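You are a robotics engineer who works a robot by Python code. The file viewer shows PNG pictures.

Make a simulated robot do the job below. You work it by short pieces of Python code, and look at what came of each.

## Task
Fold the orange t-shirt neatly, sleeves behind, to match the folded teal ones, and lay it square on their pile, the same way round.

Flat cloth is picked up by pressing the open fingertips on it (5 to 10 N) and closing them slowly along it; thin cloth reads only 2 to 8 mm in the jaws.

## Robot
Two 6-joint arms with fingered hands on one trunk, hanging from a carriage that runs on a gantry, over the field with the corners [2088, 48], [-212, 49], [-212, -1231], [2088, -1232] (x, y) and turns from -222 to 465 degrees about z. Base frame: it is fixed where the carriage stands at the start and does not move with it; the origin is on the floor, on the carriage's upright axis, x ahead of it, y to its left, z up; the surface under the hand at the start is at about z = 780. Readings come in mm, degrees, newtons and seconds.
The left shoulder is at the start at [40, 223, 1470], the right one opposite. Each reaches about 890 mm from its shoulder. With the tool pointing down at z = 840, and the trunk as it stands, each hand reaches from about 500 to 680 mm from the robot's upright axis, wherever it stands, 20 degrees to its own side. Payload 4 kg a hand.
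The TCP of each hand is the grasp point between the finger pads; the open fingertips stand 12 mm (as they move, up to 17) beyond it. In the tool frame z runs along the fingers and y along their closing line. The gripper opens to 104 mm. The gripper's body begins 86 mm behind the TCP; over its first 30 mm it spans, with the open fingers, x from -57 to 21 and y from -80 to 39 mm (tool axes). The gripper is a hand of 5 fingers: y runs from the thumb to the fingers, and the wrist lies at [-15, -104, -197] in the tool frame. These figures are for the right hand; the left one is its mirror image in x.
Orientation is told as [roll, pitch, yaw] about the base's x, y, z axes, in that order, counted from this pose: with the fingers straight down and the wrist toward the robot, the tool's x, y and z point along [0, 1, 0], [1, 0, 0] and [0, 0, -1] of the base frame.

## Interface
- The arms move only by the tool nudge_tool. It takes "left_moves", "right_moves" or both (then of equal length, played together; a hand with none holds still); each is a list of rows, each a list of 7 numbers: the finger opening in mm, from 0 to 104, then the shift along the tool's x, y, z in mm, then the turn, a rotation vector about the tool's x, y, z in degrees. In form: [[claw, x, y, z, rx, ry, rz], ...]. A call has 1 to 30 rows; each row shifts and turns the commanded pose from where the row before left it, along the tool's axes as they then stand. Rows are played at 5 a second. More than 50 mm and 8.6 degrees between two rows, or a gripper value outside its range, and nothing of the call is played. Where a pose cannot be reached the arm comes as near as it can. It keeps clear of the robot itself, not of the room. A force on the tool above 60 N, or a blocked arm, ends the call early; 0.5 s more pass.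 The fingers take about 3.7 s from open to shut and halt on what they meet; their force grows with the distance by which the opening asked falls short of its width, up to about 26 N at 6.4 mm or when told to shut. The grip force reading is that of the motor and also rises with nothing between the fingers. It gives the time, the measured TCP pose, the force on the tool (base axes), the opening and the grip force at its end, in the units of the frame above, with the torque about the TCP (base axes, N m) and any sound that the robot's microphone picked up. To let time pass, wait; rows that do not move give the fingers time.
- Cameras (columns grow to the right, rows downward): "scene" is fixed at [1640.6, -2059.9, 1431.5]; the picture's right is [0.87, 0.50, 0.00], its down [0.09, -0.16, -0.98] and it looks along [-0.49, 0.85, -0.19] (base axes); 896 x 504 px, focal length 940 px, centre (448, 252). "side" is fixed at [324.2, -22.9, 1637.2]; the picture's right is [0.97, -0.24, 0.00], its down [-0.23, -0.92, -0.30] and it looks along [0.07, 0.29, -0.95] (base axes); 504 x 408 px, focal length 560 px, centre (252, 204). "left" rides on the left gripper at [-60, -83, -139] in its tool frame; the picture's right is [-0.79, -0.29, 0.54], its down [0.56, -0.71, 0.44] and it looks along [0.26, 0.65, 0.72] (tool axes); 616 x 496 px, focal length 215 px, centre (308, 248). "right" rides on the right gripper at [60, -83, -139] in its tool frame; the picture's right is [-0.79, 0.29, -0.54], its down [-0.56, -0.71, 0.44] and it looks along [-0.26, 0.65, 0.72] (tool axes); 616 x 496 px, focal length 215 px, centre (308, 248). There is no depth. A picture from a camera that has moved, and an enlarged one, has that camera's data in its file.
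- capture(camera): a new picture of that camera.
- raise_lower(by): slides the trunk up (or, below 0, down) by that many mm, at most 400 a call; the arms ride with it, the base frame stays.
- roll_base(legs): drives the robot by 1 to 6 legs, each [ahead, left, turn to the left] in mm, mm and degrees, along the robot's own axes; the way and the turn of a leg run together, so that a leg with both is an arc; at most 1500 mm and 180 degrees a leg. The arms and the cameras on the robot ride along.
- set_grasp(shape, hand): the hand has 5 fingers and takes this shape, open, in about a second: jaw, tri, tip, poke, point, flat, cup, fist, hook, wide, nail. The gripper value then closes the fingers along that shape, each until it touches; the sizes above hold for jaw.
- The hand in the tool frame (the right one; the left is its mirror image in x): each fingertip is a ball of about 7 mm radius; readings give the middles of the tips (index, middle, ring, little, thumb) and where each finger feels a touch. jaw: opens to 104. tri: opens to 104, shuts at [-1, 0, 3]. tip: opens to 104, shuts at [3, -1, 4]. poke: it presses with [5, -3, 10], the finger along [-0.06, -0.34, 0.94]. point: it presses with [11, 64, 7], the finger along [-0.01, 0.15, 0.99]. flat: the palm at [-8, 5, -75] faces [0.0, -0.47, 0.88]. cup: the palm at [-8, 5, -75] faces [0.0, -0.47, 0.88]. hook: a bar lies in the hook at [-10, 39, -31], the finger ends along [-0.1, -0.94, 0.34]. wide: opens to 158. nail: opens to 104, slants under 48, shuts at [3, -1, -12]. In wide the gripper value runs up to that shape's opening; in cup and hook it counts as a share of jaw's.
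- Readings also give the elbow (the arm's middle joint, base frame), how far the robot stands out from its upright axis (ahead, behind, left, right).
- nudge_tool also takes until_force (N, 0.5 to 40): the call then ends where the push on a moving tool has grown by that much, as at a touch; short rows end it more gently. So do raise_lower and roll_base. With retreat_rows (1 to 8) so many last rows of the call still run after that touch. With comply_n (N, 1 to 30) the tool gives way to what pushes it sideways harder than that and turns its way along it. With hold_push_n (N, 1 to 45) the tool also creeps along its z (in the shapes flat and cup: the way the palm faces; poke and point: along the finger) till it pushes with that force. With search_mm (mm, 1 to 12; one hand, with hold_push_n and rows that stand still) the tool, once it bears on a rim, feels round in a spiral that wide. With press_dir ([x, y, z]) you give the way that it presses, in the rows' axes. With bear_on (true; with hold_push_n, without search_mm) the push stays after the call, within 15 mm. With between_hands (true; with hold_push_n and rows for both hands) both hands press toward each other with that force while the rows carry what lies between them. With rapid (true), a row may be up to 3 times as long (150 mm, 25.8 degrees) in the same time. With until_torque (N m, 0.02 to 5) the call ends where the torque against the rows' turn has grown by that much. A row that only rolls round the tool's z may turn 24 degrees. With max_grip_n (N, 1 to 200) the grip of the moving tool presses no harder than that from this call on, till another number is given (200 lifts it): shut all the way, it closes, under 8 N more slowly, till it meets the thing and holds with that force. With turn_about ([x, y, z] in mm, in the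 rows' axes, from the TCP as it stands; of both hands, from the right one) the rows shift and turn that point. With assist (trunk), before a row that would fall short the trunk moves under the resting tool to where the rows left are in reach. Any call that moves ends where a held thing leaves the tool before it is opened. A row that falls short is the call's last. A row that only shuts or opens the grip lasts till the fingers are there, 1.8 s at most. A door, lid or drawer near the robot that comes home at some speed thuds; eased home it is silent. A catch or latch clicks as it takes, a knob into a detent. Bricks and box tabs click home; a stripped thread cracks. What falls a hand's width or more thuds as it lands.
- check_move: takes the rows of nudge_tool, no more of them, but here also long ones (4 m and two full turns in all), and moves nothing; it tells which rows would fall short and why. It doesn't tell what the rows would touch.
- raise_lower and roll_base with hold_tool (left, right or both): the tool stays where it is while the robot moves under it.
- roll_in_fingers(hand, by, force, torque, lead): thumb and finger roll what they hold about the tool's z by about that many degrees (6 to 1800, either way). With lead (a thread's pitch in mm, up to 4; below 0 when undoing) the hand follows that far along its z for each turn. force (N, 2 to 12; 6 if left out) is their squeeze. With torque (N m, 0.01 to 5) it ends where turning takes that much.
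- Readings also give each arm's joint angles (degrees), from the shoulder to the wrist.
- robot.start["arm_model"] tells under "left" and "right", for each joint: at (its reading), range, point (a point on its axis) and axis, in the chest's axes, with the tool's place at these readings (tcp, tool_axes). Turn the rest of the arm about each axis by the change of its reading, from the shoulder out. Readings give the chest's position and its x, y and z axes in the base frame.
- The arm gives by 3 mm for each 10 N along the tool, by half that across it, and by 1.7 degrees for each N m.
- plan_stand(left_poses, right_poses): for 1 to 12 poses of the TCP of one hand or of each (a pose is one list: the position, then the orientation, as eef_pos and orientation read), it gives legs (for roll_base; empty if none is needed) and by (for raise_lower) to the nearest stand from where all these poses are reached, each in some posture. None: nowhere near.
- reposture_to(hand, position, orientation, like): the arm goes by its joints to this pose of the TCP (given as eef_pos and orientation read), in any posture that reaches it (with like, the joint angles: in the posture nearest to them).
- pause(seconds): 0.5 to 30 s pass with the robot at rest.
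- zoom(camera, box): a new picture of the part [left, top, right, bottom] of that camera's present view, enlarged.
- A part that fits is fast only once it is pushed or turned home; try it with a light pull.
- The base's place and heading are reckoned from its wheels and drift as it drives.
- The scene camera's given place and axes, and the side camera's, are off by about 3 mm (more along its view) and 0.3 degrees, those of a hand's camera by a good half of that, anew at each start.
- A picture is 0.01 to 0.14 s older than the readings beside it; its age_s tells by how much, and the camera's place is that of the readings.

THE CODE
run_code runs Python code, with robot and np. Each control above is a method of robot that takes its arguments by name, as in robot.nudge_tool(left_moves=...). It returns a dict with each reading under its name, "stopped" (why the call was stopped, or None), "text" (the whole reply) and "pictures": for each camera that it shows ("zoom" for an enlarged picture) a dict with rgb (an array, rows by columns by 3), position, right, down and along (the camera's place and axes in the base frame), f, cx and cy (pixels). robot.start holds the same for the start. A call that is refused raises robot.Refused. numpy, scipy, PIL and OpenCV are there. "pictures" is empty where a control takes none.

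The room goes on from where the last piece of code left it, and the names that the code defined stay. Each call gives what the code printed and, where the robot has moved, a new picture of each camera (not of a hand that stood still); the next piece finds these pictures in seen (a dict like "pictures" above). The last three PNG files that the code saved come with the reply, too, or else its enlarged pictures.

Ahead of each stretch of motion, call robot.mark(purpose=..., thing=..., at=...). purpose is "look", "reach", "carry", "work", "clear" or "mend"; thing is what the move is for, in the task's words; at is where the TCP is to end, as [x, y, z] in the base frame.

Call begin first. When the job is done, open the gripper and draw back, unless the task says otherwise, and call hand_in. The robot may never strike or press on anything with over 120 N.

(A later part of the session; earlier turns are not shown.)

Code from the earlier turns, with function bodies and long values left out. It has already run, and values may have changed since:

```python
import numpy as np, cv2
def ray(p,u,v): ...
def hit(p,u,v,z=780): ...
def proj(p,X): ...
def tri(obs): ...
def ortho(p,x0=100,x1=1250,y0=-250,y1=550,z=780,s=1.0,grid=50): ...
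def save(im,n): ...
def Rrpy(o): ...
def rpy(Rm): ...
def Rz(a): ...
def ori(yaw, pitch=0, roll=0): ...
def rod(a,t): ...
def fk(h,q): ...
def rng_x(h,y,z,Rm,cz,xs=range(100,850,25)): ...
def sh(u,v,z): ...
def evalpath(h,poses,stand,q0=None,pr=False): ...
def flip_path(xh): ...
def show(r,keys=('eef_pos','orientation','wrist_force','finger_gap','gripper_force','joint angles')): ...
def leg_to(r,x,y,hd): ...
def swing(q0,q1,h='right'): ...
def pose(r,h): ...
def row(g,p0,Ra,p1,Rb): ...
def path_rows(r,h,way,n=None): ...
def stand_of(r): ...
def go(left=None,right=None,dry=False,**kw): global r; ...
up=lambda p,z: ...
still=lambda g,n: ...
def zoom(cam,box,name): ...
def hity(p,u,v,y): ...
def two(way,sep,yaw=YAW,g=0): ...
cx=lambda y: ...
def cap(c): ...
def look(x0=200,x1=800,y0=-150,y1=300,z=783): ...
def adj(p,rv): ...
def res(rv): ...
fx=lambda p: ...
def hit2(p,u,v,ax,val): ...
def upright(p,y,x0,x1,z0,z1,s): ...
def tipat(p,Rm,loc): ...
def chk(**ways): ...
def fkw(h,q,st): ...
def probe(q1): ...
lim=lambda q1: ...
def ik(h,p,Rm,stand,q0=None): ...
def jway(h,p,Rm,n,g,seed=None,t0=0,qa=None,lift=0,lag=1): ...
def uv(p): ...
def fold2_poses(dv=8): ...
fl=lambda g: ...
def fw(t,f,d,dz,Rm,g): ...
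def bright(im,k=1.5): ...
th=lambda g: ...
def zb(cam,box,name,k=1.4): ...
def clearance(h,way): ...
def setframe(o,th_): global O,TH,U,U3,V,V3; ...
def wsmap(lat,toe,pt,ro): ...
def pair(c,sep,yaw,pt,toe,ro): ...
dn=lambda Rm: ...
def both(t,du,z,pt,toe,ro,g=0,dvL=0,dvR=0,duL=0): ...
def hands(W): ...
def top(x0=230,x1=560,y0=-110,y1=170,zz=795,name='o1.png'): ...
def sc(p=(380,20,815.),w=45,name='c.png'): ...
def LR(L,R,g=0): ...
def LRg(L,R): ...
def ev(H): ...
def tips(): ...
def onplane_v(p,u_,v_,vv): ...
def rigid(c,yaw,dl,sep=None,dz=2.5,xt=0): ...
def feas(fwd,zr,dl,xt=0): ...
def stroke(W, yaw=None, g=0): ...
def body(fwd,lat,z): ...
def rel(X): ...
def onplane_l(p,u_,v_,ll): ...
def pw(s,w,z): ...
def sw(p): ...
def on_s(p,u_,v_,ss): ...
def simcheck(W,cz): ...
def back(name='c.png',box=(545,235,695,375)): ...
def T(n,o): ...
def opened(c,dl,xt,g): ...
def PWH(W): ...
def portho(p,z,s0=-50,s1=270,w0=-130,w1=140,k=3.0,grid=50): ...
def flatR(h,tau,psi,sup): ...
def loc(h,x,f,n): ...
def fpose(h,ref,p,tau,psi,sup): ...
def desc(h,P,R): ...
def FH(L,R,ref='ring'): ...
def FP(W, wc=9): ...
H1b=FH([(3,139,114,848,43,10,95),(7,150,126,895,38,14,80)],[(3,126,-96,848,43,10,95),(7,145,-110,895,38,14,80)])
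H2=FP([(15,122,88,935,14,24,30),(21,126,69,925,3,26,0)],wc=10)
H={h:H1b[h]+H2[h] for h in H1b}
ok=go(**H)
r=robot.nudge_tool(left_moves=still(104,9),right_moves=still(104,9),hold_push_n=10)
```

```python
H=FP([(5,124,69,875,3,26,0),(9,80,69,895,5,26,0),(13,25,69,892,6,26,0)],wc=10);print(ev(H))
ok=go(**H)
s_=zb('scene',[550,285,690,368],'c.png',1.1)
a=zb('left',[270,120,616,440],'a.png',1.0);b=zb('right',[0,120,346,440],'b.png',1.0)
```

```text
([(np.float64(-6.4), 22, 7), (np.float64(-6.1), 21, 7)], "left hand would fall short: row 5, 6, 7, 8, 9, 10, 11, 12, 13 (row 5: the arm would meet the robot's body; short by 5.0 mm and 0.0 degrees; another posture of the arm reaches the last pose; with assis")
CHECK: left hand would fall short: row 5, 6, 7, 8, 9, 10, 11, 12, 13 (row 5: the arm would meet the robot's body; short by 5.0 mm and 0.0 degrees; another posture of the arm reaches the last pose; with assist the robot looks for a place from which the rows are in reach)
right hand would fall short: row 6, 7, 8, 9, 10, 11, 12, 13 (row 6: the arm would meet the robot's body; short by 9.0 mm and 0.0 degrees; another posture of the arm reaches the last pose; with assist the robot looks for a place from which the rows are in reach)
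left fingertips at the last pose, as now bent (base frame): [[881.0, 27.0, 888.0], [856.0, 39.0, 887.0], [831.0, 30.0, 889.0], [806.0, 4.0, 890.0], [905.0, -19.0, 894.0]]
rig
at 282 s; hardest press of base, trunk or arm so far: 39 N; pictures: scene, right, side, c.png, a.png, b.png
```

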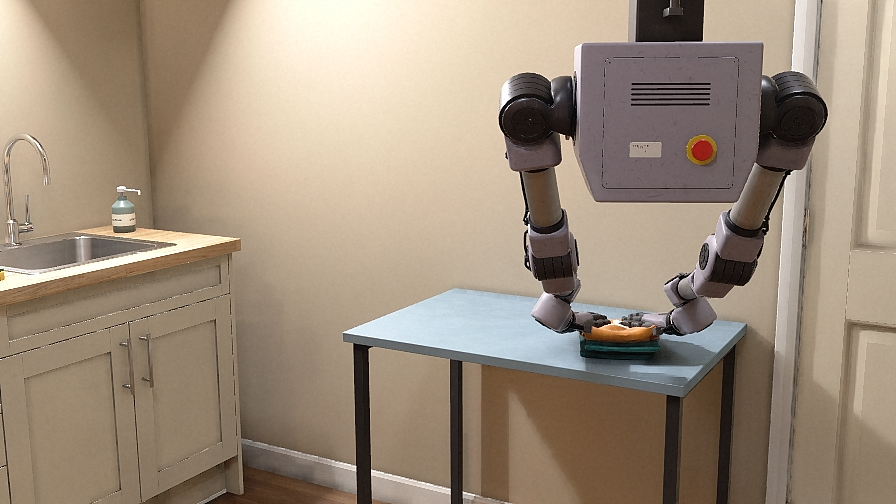

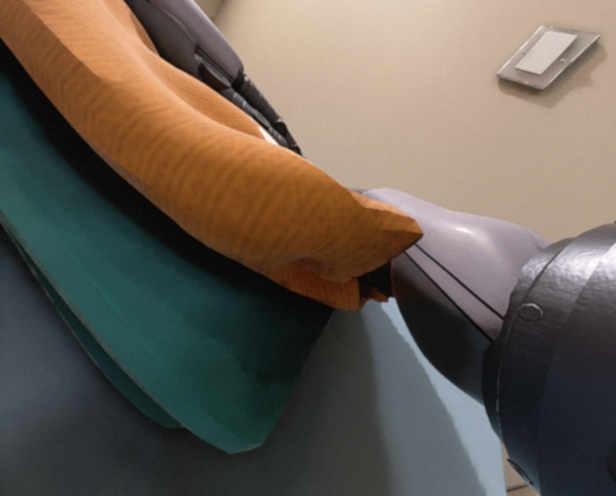

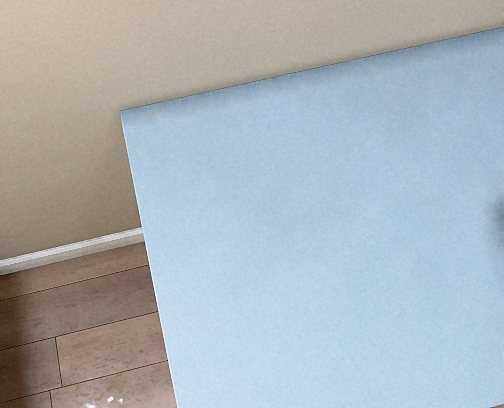

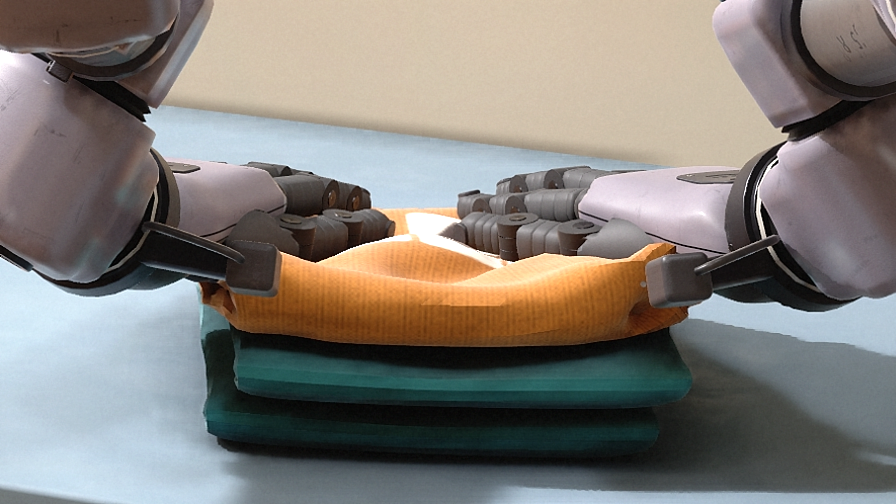

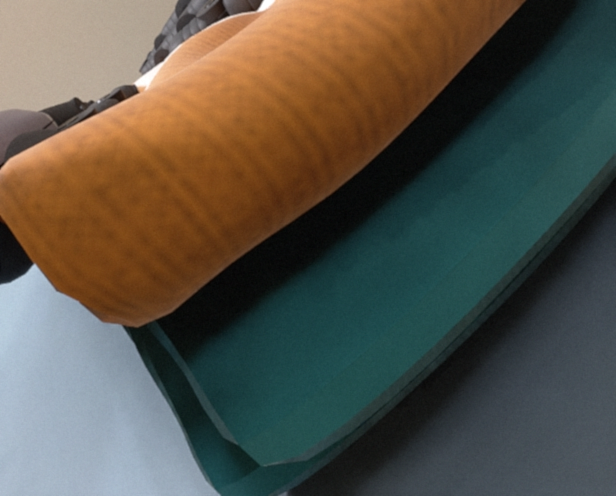

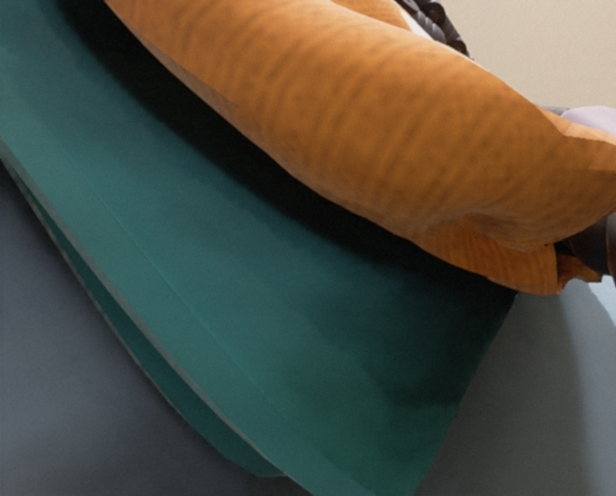

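```python
r=robot.raise_lower(by=75);show(r)
for h in ('left','right'):
    p,R=pose(r,h);t=np.array(r[h+'_fingertips'])@R.T+p;print(h,[np.r_[sw(x),x[2]].round().tolist() for x in t])
s_=zb('scene',[570,300,670,368],'c.png',1.1)
a=cap('left');b=cap('right');save(bright(a['rgb'],1.2),'a.png');save(bright(b['rgb'],1.2),'b.png')
```

```text
t 283.0 stopped None base [1155.7, -500.3, 115.8] chest [1153.9, -498.4, 1451.8]
  left eef_pos=[819.4  41.9 840.8] orientation=[  0.  -25.   88.8] wrist_force=[-0.4  0.3 -0.1] finger_gap=0.0 gripper_force=0.1 joint angles=[ 26.3  -9.1   0.   43.3  53.3 -19.9 -70.2]
  right eef_pos=[948.7 102.  839. ] orientation=[ -0.3 -24.8 140.8] wrist_force=[ 0.4 -0.6 -0.2] finger_gap=96.0 gripper_force=0.1 joint angles=[ 24.9  -9.2   0.   45.   49.8 -18.4 -66.2]
left [[184.0, 34.0, 905.0], [205.0, 52.0, 904.0], [208.0, 78.0, 904.0], [195.0, 111.0, 906.0], [132.0, 31.0, 907.0]]
right [[184.0, -15.0, 901.0], [205.0, -31.0, 901.0], [207.0, -58.0, 902.0], [194.0, -92.0, 903.0], [131.0, -9.0, 905.0]]
at 283 s; hardest press of base, trunk or arm so far: 39 N; pictures: scene, right, left, side, c.png, a.png, b.png
```

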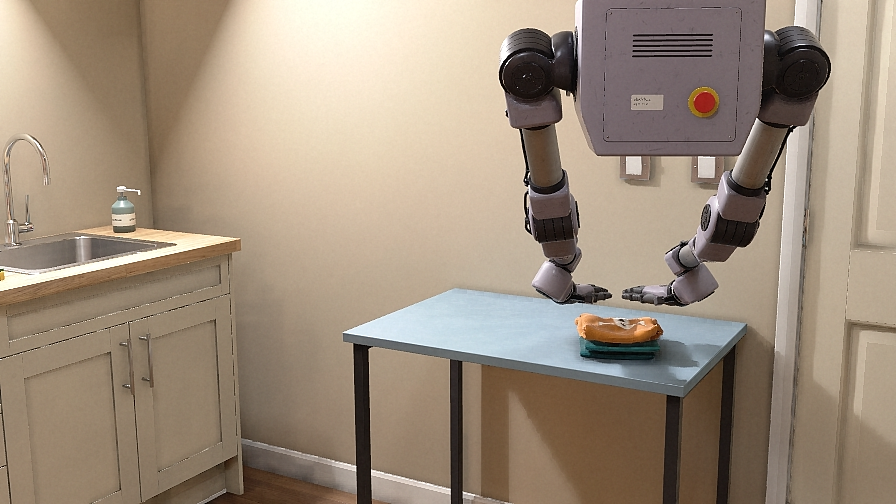

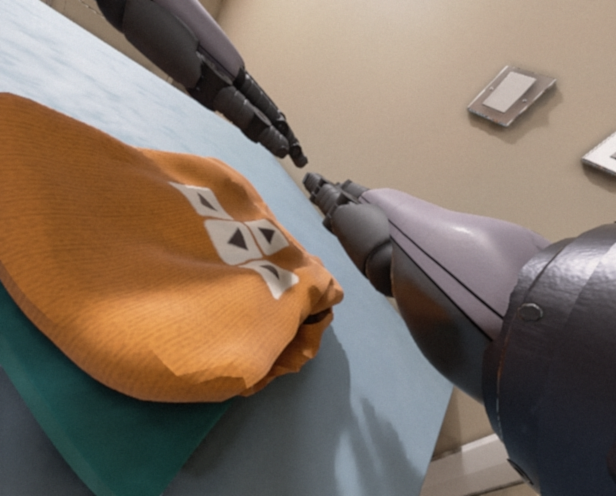

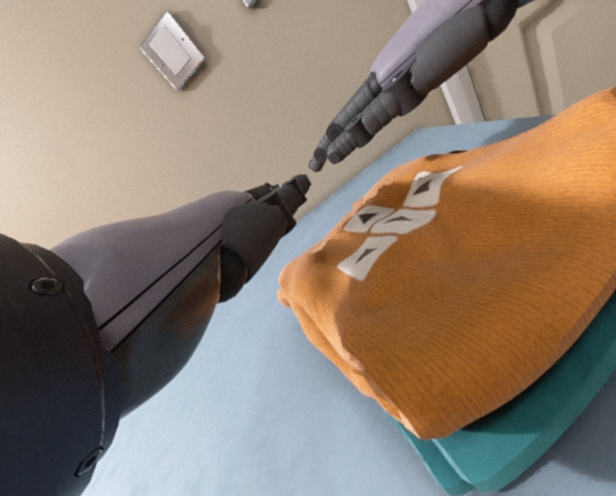

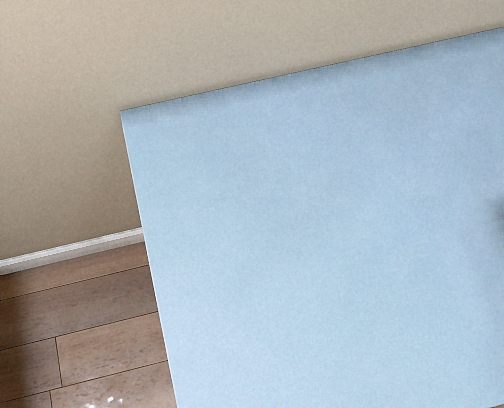

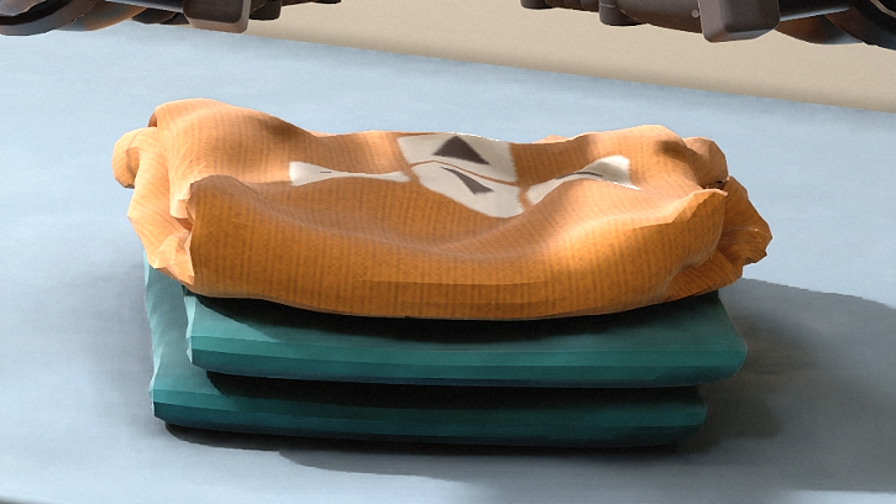

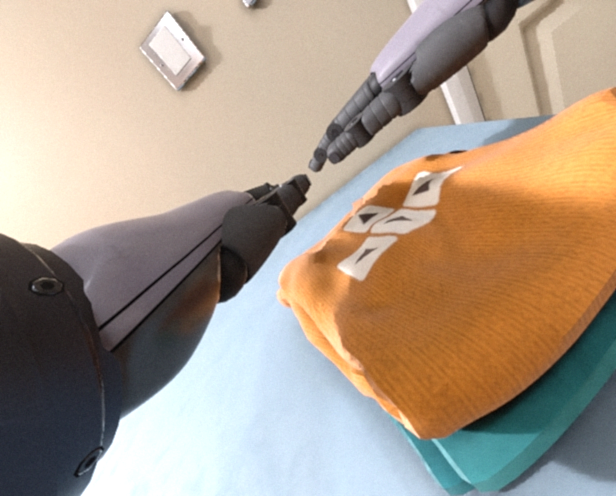

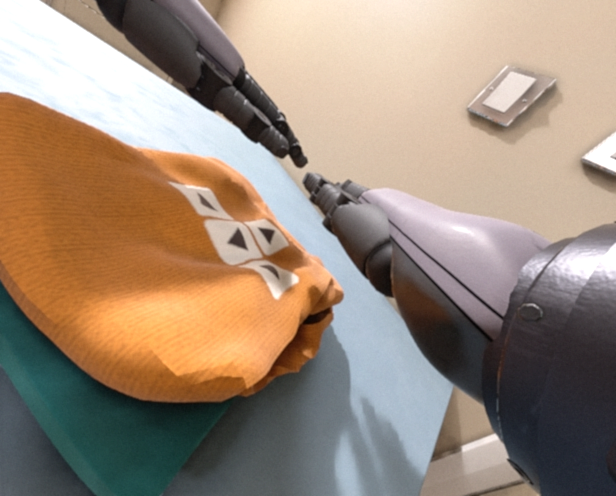

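```python
sf=fx(s_)
T('teal top L',[(a,487,490),(sf,190,360)])
T('teal low L',[(a,455,494),(sf,155,415)])
T('or fold L',[(a,420,437),(sf,191,215)])
T('or fold R tip',[(b,245,392),(sf,724,191)])
T('or fold R tip2',[(a,614,88),(b,245,392)])
T('keyL BL',[(a,362,281),(b,168,183)]);T('keyR BR',[(a,463,166),(b,279,299)]);T('keyL TL',[(a,337,265),(b,207,188)]);T('key up TR',[(a,368,204),(b,289,244)])
for zz in (812,):
    print('teal edge',[sw(hit(a,u_,v_,zz)).round().tolist() for u_,v_ in ((495,490),(560,430),(612,372))],[sw(hit(b,u_,v_,zz)).round().tolist() for u_,v_ in ((5,375),(50,440),(90,492))])
for zz in (835,845):
    print('or edge',zz,[sw(hit(a,u_,v_,zz)).round().tolist() for u_,v_ in ((425,438),(500,407),(560,355),(612,292))],[sw(hit(b,u_,v_,zz)).round().tolist() for u_,v_ in ((3,285),(60,350),(140,400),(220,401))])
save(np.hstack([portho(a,840,k=2.2),portho(b,840,k=2.2)]),'o.png')
```

```text
teal top L [ 5.8 91.5] 806.5 [[-0.0, 1.0], [1.0, 0.0]]
teal low L [ 17.8 102.3] 784.9 [[1.0, -1.0], [-2.0, -0.0]]
or fold L [ 9.  92.6] 852.9 [[1.0, -1.0], [-2.0, -0.0]]
or fold R tip [ 21.7 -73.1] 859.7 [[2.0, 3.0], [-4.0, 0.0]]
or fold R tip2 [ 21.5 -71.8] 860.8 [[1.0, 0.0], [1.0, -1.0]]
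keyL BL [81.4 56.5] 845.2 [[0.0, 0.0], [0.0, -0.0]]
keyR BR [ 81.5 -53.8] 847.3 [[-1.0, -1.0], [-1.0, 1.0]]
keyL TL [113.3  54.5] 846.4 [[1.0, 0.0], [1.0, -0.0]]
key up TR [152.6 -18.5] 844.9 [[0.0, 0.0], [0.0, -0.0]]
teal edge [[3.0, 89.0], [-2.0, 61.0], [-5.0, 34.0]] [[-5.0, -13.0], [-4.0, -40.0], [-3.0, -60.0]]
or edge 835 [[16.0, 93.0], [5.0, 70.0], [1.0, 46.0], [-1.0, 18.0]] [[-1.0, 6.0], [2.0, -23.0], [10.0, -50.0], [29.0, -69.0]]
or edge 845 [[11.0, 93.0], [2.0, 72.0], [-2.0, 50.0], [-4.0, 25.0]] [[-3.0, -1.0], [-1.0, -27.0], [6.0, -52.0], [23.0, -69.0]]
at 283 s; hardest press of base, trunk or arm so far: 39 N; pictures: o.png
```

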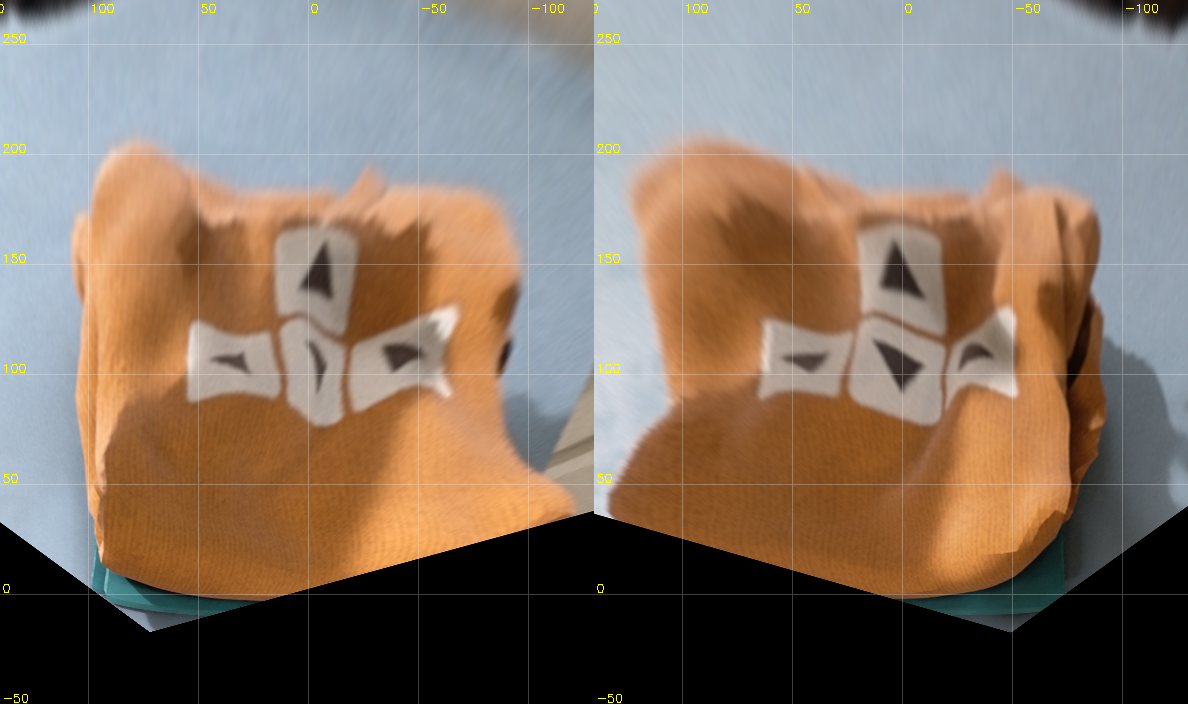

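```python
for psi,w0 in ((26,69),(30,70),(33,71)):
    H=FP([(5,65,w0,903,4,psi,0),(10,-8,w0,885,4,psi,0),(15,-14,w0,846,3,psi,0),(18,-14,w0,818,3,psi,0)],wc=9);print(psi,ev(H));print(desc('left',*H['left'][-1][1:3]))
```

```text
26 ([(np.float64(-2.4), 19, 7), (np.float64(-2.0), 18, 7)], "left hand would fall short: row 4, 5, 6, 7, 8, 9, 10, 18 (row 4: the arm would meet the robot's body; short by 13.0 mm and 0.0 degrees; another posture of the arm reaches the last pose; with assist th")
{'index': [45, 32, 821], 'middle': [66, 50, 822], 'ring': [67, 77, 822], 'little': [55, 109, 822], 'thumb': [-9, 26, 826], 'palm': [-38, 99, 831], 'cam': [-164, 84, 851], 'wrist': [-170, 171, 895]}
30 ([(np.float64(-0.6), 22, 6), (np.float64(-0.1), 21, 6)], 'every row is in reach')
{'index': [42, 29, 821], 'middle': [64, 46, 822], 'ring': [67, 73, 822], 'little': [57, 105, 822], 'thumb': [-13, 26, 826], 'palm': [-36, 101, 831], 'cam': [-163, 96, 851], 'wrist': [-163, 183, 895]}
33 ([(np.float64(0.8), 23, 6), (np.float64(1.3), 21, 6)], 'every row is in reach')
{'index': [39, 28, 821], 'middle': [62, 42, 822], 'ring': [67, 69, 822], 'little': [58, 102, 822], 'thumb': [-16, 27, 826], 'palm': [-35, 103, 831], 'cam': [-162, 105, 851], 'wrist': [-158, 191, 895]}
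at 283 s; hardest press of base, trunk or arm so far: 39 N; pictures: scene, side
```

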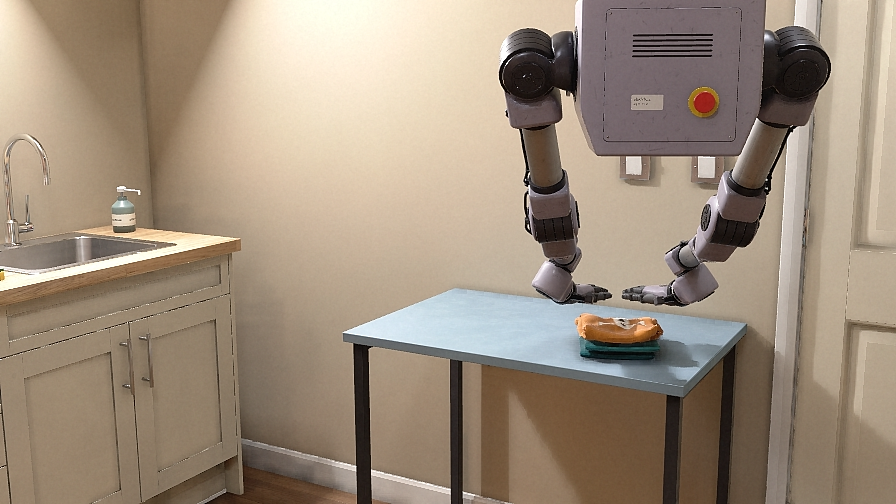

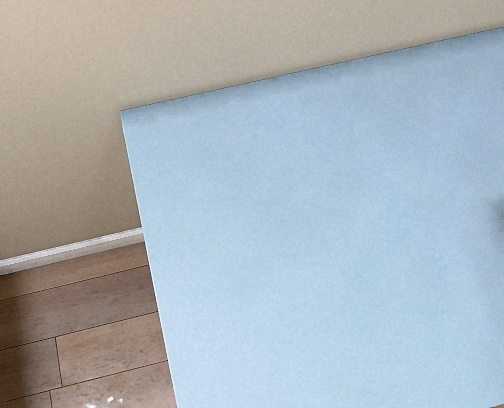

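```python
H=FP([(5,70,71,900,4,33,0),(10,10,71,872,4,33,0),(15,-2,71,844,3,33,0)],wc=9)
robot.mark(purpose='work',thing='orange t-shirt',at=[float(x) for x in pw(-2,80,775)])
if go(**H):
    r=robot.nudge_tool(left_moves=still(104,9),right_moves=still(104,9),hold_push_n=10);show(r)
    for h in ('left','right'): print(desc(h,*pose(r,h)))
    s_=zb('scene',[550,285,690,368],'c.png',1.1)
```

```text
t 286.6 stopped None base [1155.7, -500.3, 115.8] chest [1153.8, -498.2, 1451.8]
  left eef_pos=[872.  -72.  786.6] orientation=[  0.  -25.3  81.9] wrist_force=[-0.7 -0.5 -0.8] finger_gap=0.0 gripper_force=0.0 joint angles=[  6.9  -7.1   0.   61.5  63.3 -28.  -83.8]
  right eef_pos=[1004.6  -10.2  786.5] orientation=[ -0.3 -25.2 148.3] wrist_force=[ 0.1 -0.3 -0.2] finger_gap=96.0 gripper_force=0.1 joint angles=[  5.8  -6.7   0.   62.8  62.7 -27.2 -82.5]
t 289.0 stopped None base [1155.7, -500.3, 115.8] chest [1153.6, -497.6, 1451.9]
  left eef_pos=[871.9 -70.2 769.5] orientation=[  0.4 -26.7  81.6] wrist_force=[ 0.5 -0.5  8.4] finger_gap=96.0 gripper_force=0.1 joint angles=[ 10.   -5.2   0.   53.2  78.1 -27.1 -98. ]
  right eef_pos=[1003.7   -9.2  770.5] orientation=[ -0.3 -26.6 148.5] wrist_force=[ 0.8 -1.8  8.7] finger_gap=0.0 gripper_force=0.0 joint angles=[  8.6  -4.9   0.   55.4  76.8 -26.3 -95.6]
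{'index': [52, 27, 833], 'middle': [75, 42, 833], 'ring': [79, 69, 834], 'little': [71, 102, 834], 'thumb': [-3, 28, 836], 'palm': [-22, 104, 839], 'cam': [-150, 106, 856], 'wrist': [-146, 193, 899]}
{'index': [51, -10, 833], 'middle': [74, -25, 834], 'ring': [79, -52, 835], 'little': [71, -85, 834], 'thumb': [-3, -10, 837], 'palm': [-23, -86, 840], 'cam': [-150, -89, 858], 'wrist': [-146, -176, 900]}
at 289 s; hardest press of base, trunk or arm so far: 39 N; pictures: scene, right, left, side, c.png
```

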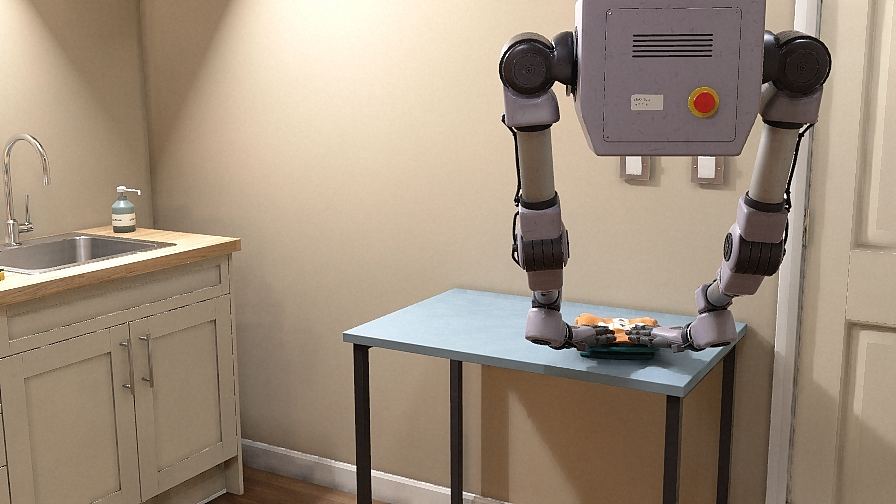

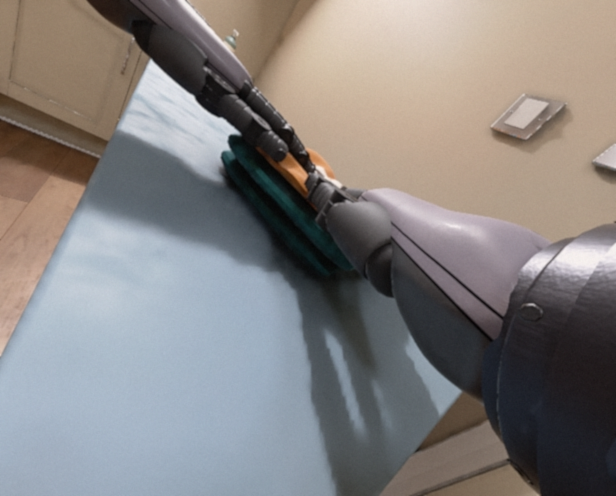

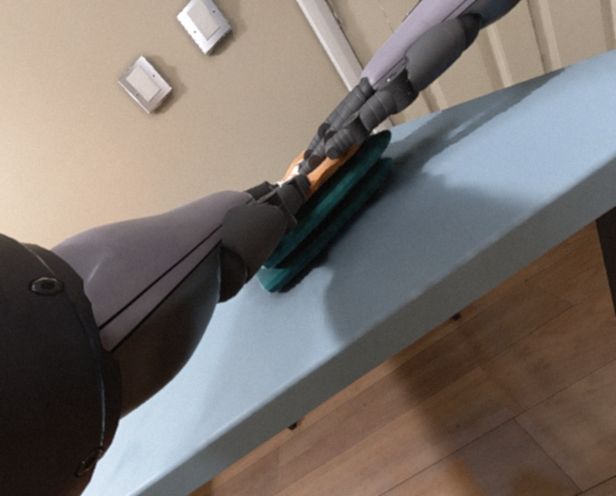

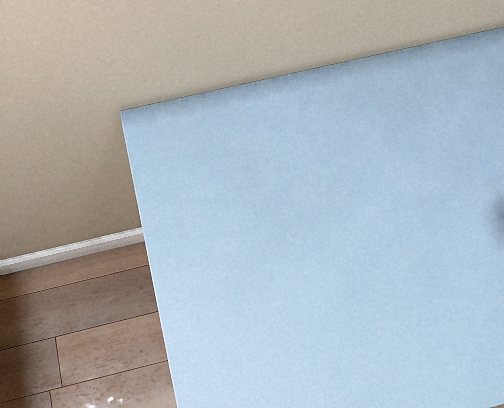

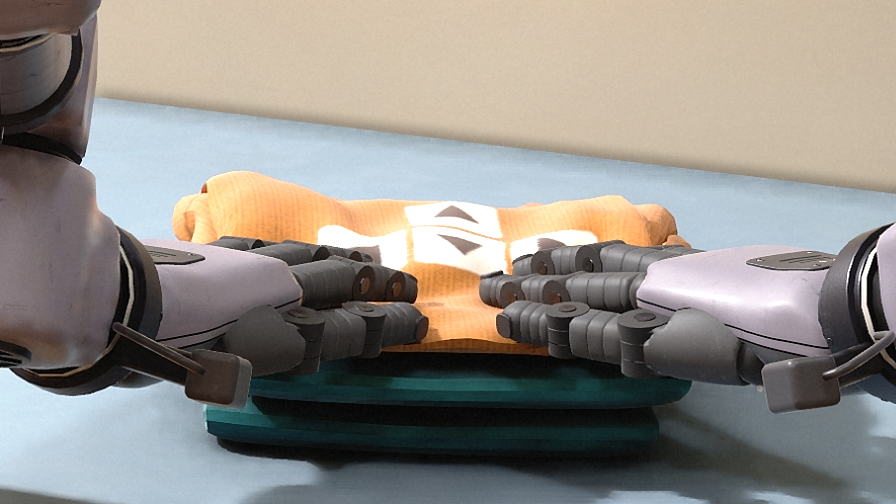

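```python
H1=FP([(4,-2,72,868,3,33,0),(9,25,92,915,10,30,18)],wc=9)
H2=FH([(15,130,135,905,28,20,60),(20,160,145,885,42,12,90)],[(15,130,-119,905,28,20,60),(20,160,-129,885,42,12,90)])
H={h:H1[h]+H2[h] for h in H1};print(ev(H))
robot.mark(purpose='clear',thing='orange t-shirt',at=[float(x) for x in H['left'][-1][1]])
if go(**H):
    s_=zb('scene',[570,300,670,368],'c.png',1.1)
    a=zb('left',[170,190,430,440],'a.png',1.0);b=zb('right',[190,190,450,440],'b.png',1.0)
    save(np.hstack([portho(a,838,k=2.2),portho(b,838,k=2.2)]),'a.png')
```

```text
([(np.float64(2.1), 28, 10), (np.float64(2.6), 27, 10)], 'every row is in reach')
t 294.6 stopped None base [1155.7, -500.3, 115.8] chest [1153.9, -498.4, 1451.8]
  left eef_pos=[816.8  36.1 951.1] orientation=[-65.9  37.6 139.4] wrist_force=[-1.4  0.  -1.3] finger_gap=0.0 gripper_force=0.0 joint angles=[ 24.   -5.1   0.   63.7  36.9 -53.7  53.9]
  right eef_pos=[959.1 102.9 951.2] orientation=[65.9 37.2 90.4] wrist_force=[0.6 0.8 1. ] finger_gap=0.0 gripper_force=0.1 joint angles=[ 22.6  -4.    0.   65.9  36.9 -53.3  55.3]
at 295 s; hardest press of base, trunk or arm so far: 39 N; pictures: scene, right, left, side, c.png, b.png, a.png
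```

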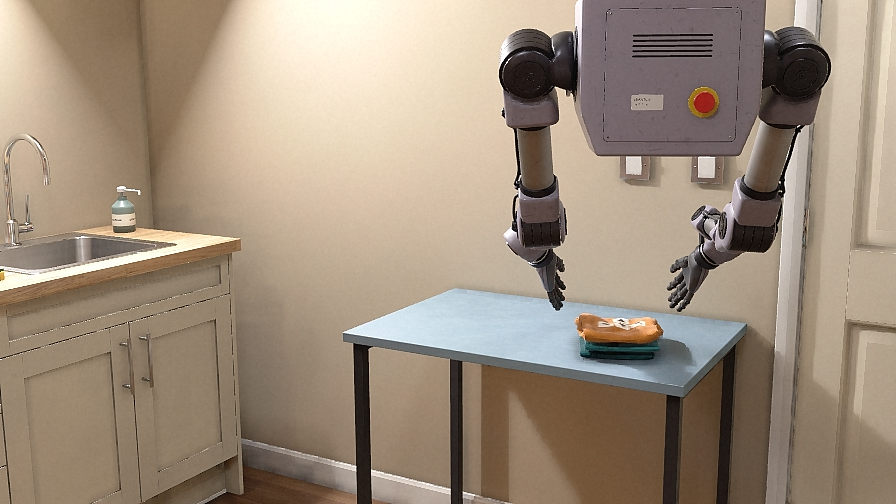

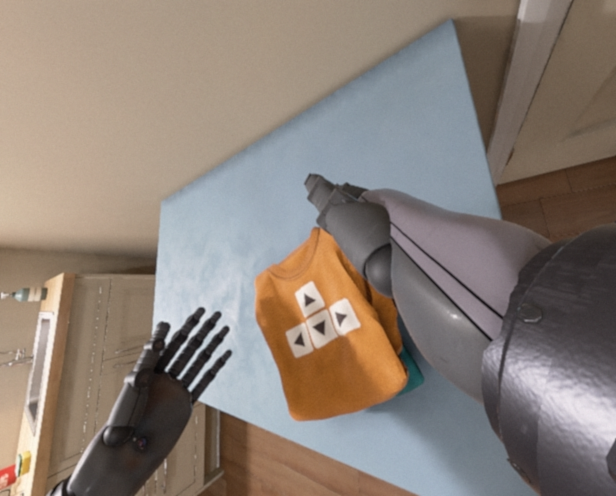

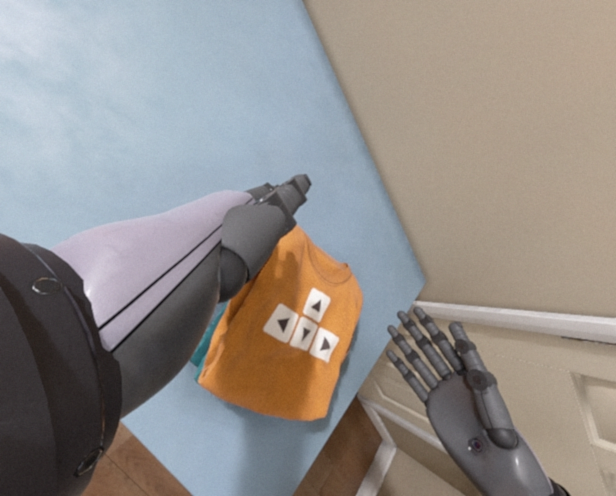

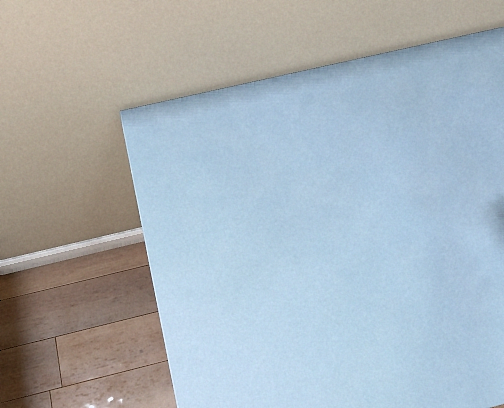

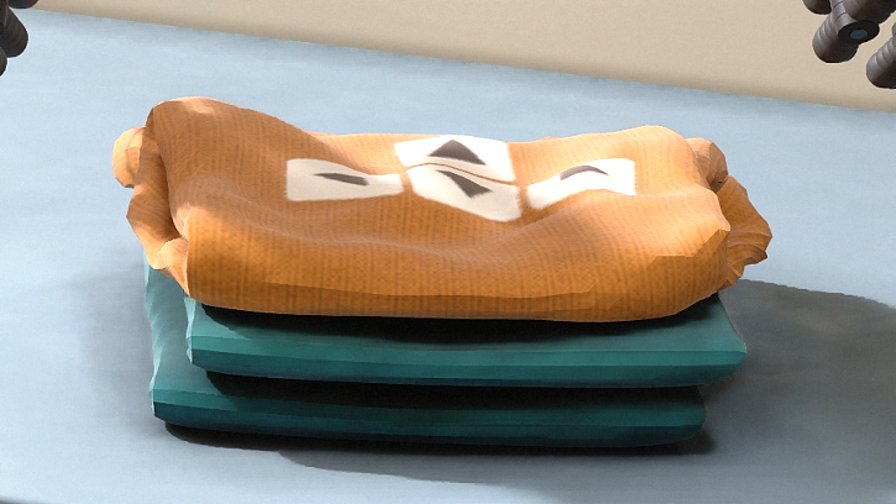

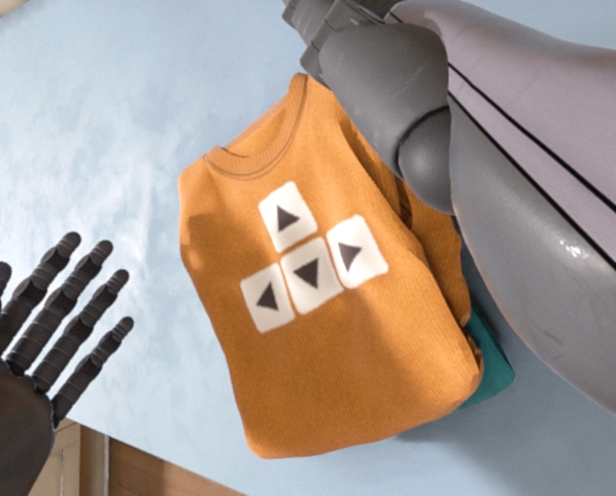

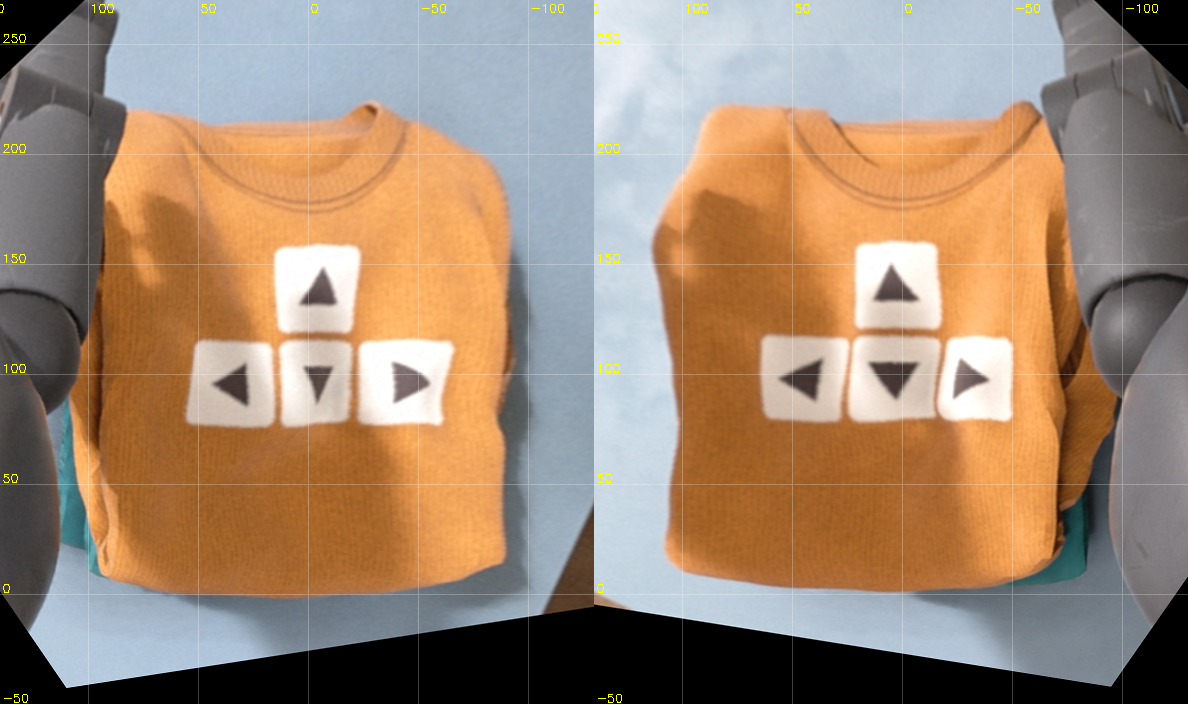

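```python
sf=fx(s_)
for n,(u_,v_,ss) in dict(hemL=(112,155,185),midL=(127,220,100),hemR=(771,238,100),shR=(726,165,185),foldL=(188,280,10),foldR=(730,235,20),topL=(190,97,165),topR=(660,127,165),foldtop=(440,265,15),foldbot=(440,318,12),tealL=(187,355,6),tealR=(746,355,6),lowL=(152,410,15),lowR=(706,415,6)).items(): print(n,on_s(sf,u_,v_,ss))
a=zb('left',[170,190,430,440],'a.png',1.0);b=zb('right',[190,190,450,440],'b.png',1.0)
za=zb('left',[180,280,260,400],'c.png',1.2)
```

```text
hemL [185.  108.2 825.9]
midL [100.  107.2 826.2]
hemR [ 100.  -100.7  823.3]
shR [185.  -97.3 825.3]
foldL [ 10.   92.6 831.4]
foldR [ 20.  -76.3 845.9]
topL [165.   83.5 851.6]
topR [165.  -72.4 843.3]
foldtop [ 15.   13.9 836.1]
foldbot [ 12.   13.7 819.7]
tealL [  6.   92.7 808.1]
tealR [  6.  -80.5 811. ]
lowL [ 15.  102.8 787.2]
lowR [  6.  -68.8 791.3]
at 295 s; hardest press of base, trunk or arm so far: 39 N; pictures: a.png, b.png, c.png
```

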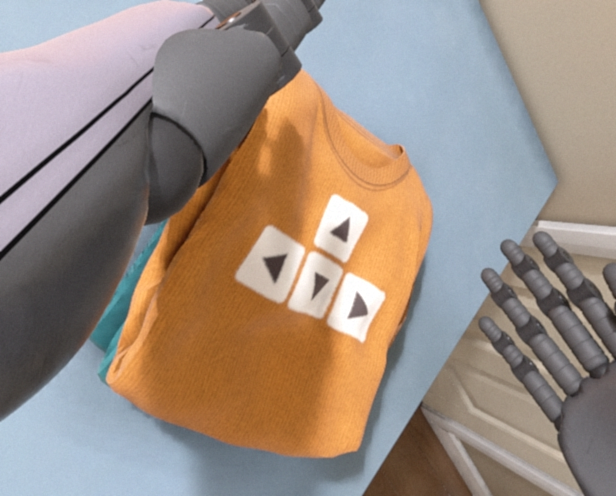

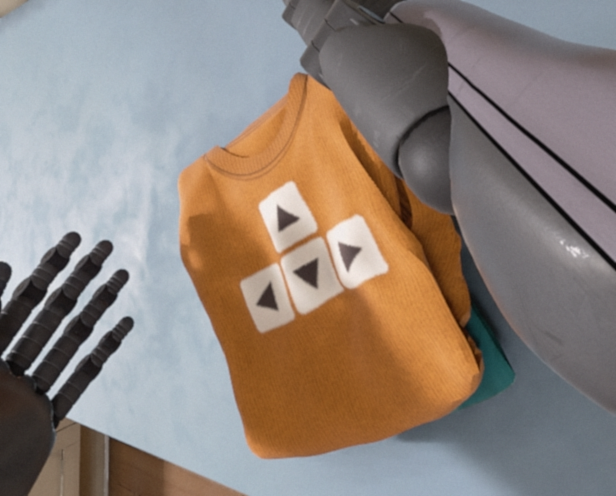

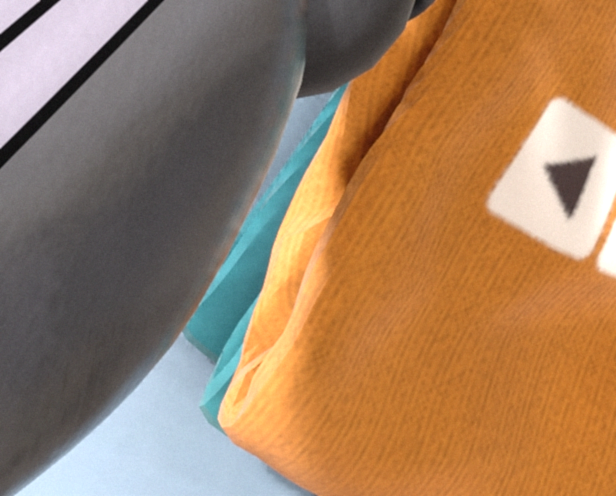

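```python
H=FH([(6,152,134,828,43,10,95),(9,150,116,825,43,10,95),(17,150,93,826,43,10,95)],
     [(6,118,-126,828,43,10,95),(9,114,-108,825,43,10,95),(17,114,-75,826,43,10,95)])
print(ev(H))
robot.mark(purpose='work',thing='orange t-shirt',at=[float(x) for x in H['left'][-1][1]])
if go(**H):
    s_=zb('scene',[570,300,670,368],'a.png',1.1)
    H=FH([(6,150,124,829,43,10,95),(12,165,150,880,42,12,92)],[(6,114,-110,829,43,10,95),(12,160,-134,880,42,12,92)])
    robot.mark(purpose='clear',thing='orange t-shirt',at=[float(x) for x in H['left'][-1][1]])
    if go(**H):
        s_=zb('scene',[570,300,670,368],'c.png',1.1)
        a=robot.zoom(camera='left',box=[170,190,430,440])['pictures']['zoom'];b=robot.zoom(camera='right',box=[190,190,450,440])['pictures']['zoom']
        save(np.hstack([portho(a,838,k=2.2),portho(b,838,k=2.2)]),'o.png')
```

```text
([(np.float64(4.1), 40, 3), (np.float64(0.8), 43, 2)], 'every row is in reach')
t 298.4 stopped None base [1155.7, -500.3, 115.8] chest [1153.8, -498.2, 1451.8]
  left eef_pos=[862.1  54.4 905.5] orientation=[-69.1  38.4 143. ] wrist_force=[-3.9 -1.6 -0.3] finger_gap=0.0 gripper_force=0.1 joint angles=[ 24.7 -10.    0.   52.   37.1 -39.2  52.3]
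  right eef_pos=[928.6  44.  904.9] orientation=[69.4 38.9 87.4] wrist_force=[3.1 1.5 1.3] finger_gap=0.0 gripper_force=0.1 joint angles=[ 15.4 -10.4   0.   65.4  33.7 -42.7  56.2]
t 301.5 stopped None base [1155.7, -500.3, 115.8] chest [1153.8, -498.2, 1451.8]
  left eef_pos=[808.8  38.  955.1] orientation=[-69.   37.3 138.9] wrist_force=[-1.1  0.  -1.2] finger_gap=0.0 gripper_force=0.0 joint angles=[ 23.9  -4.    0.   63.6  40.4 -52.   53.4]
  right eef_pos=[963.7 105.6 956.7] orientation=[69.1 37.  91.4] wrist_force=[0.3 0.8 0.8] finger_gap=0.0 gripper_force=0.1 joint angles=[ 21.6  -2.9   0.   67.2  40.4 -52.3  54.8]
at 301 s; hardest press of base, trunk or arm so far: 39 N; pictures: scene, right, left, side, a.png, c.png, o.png
```

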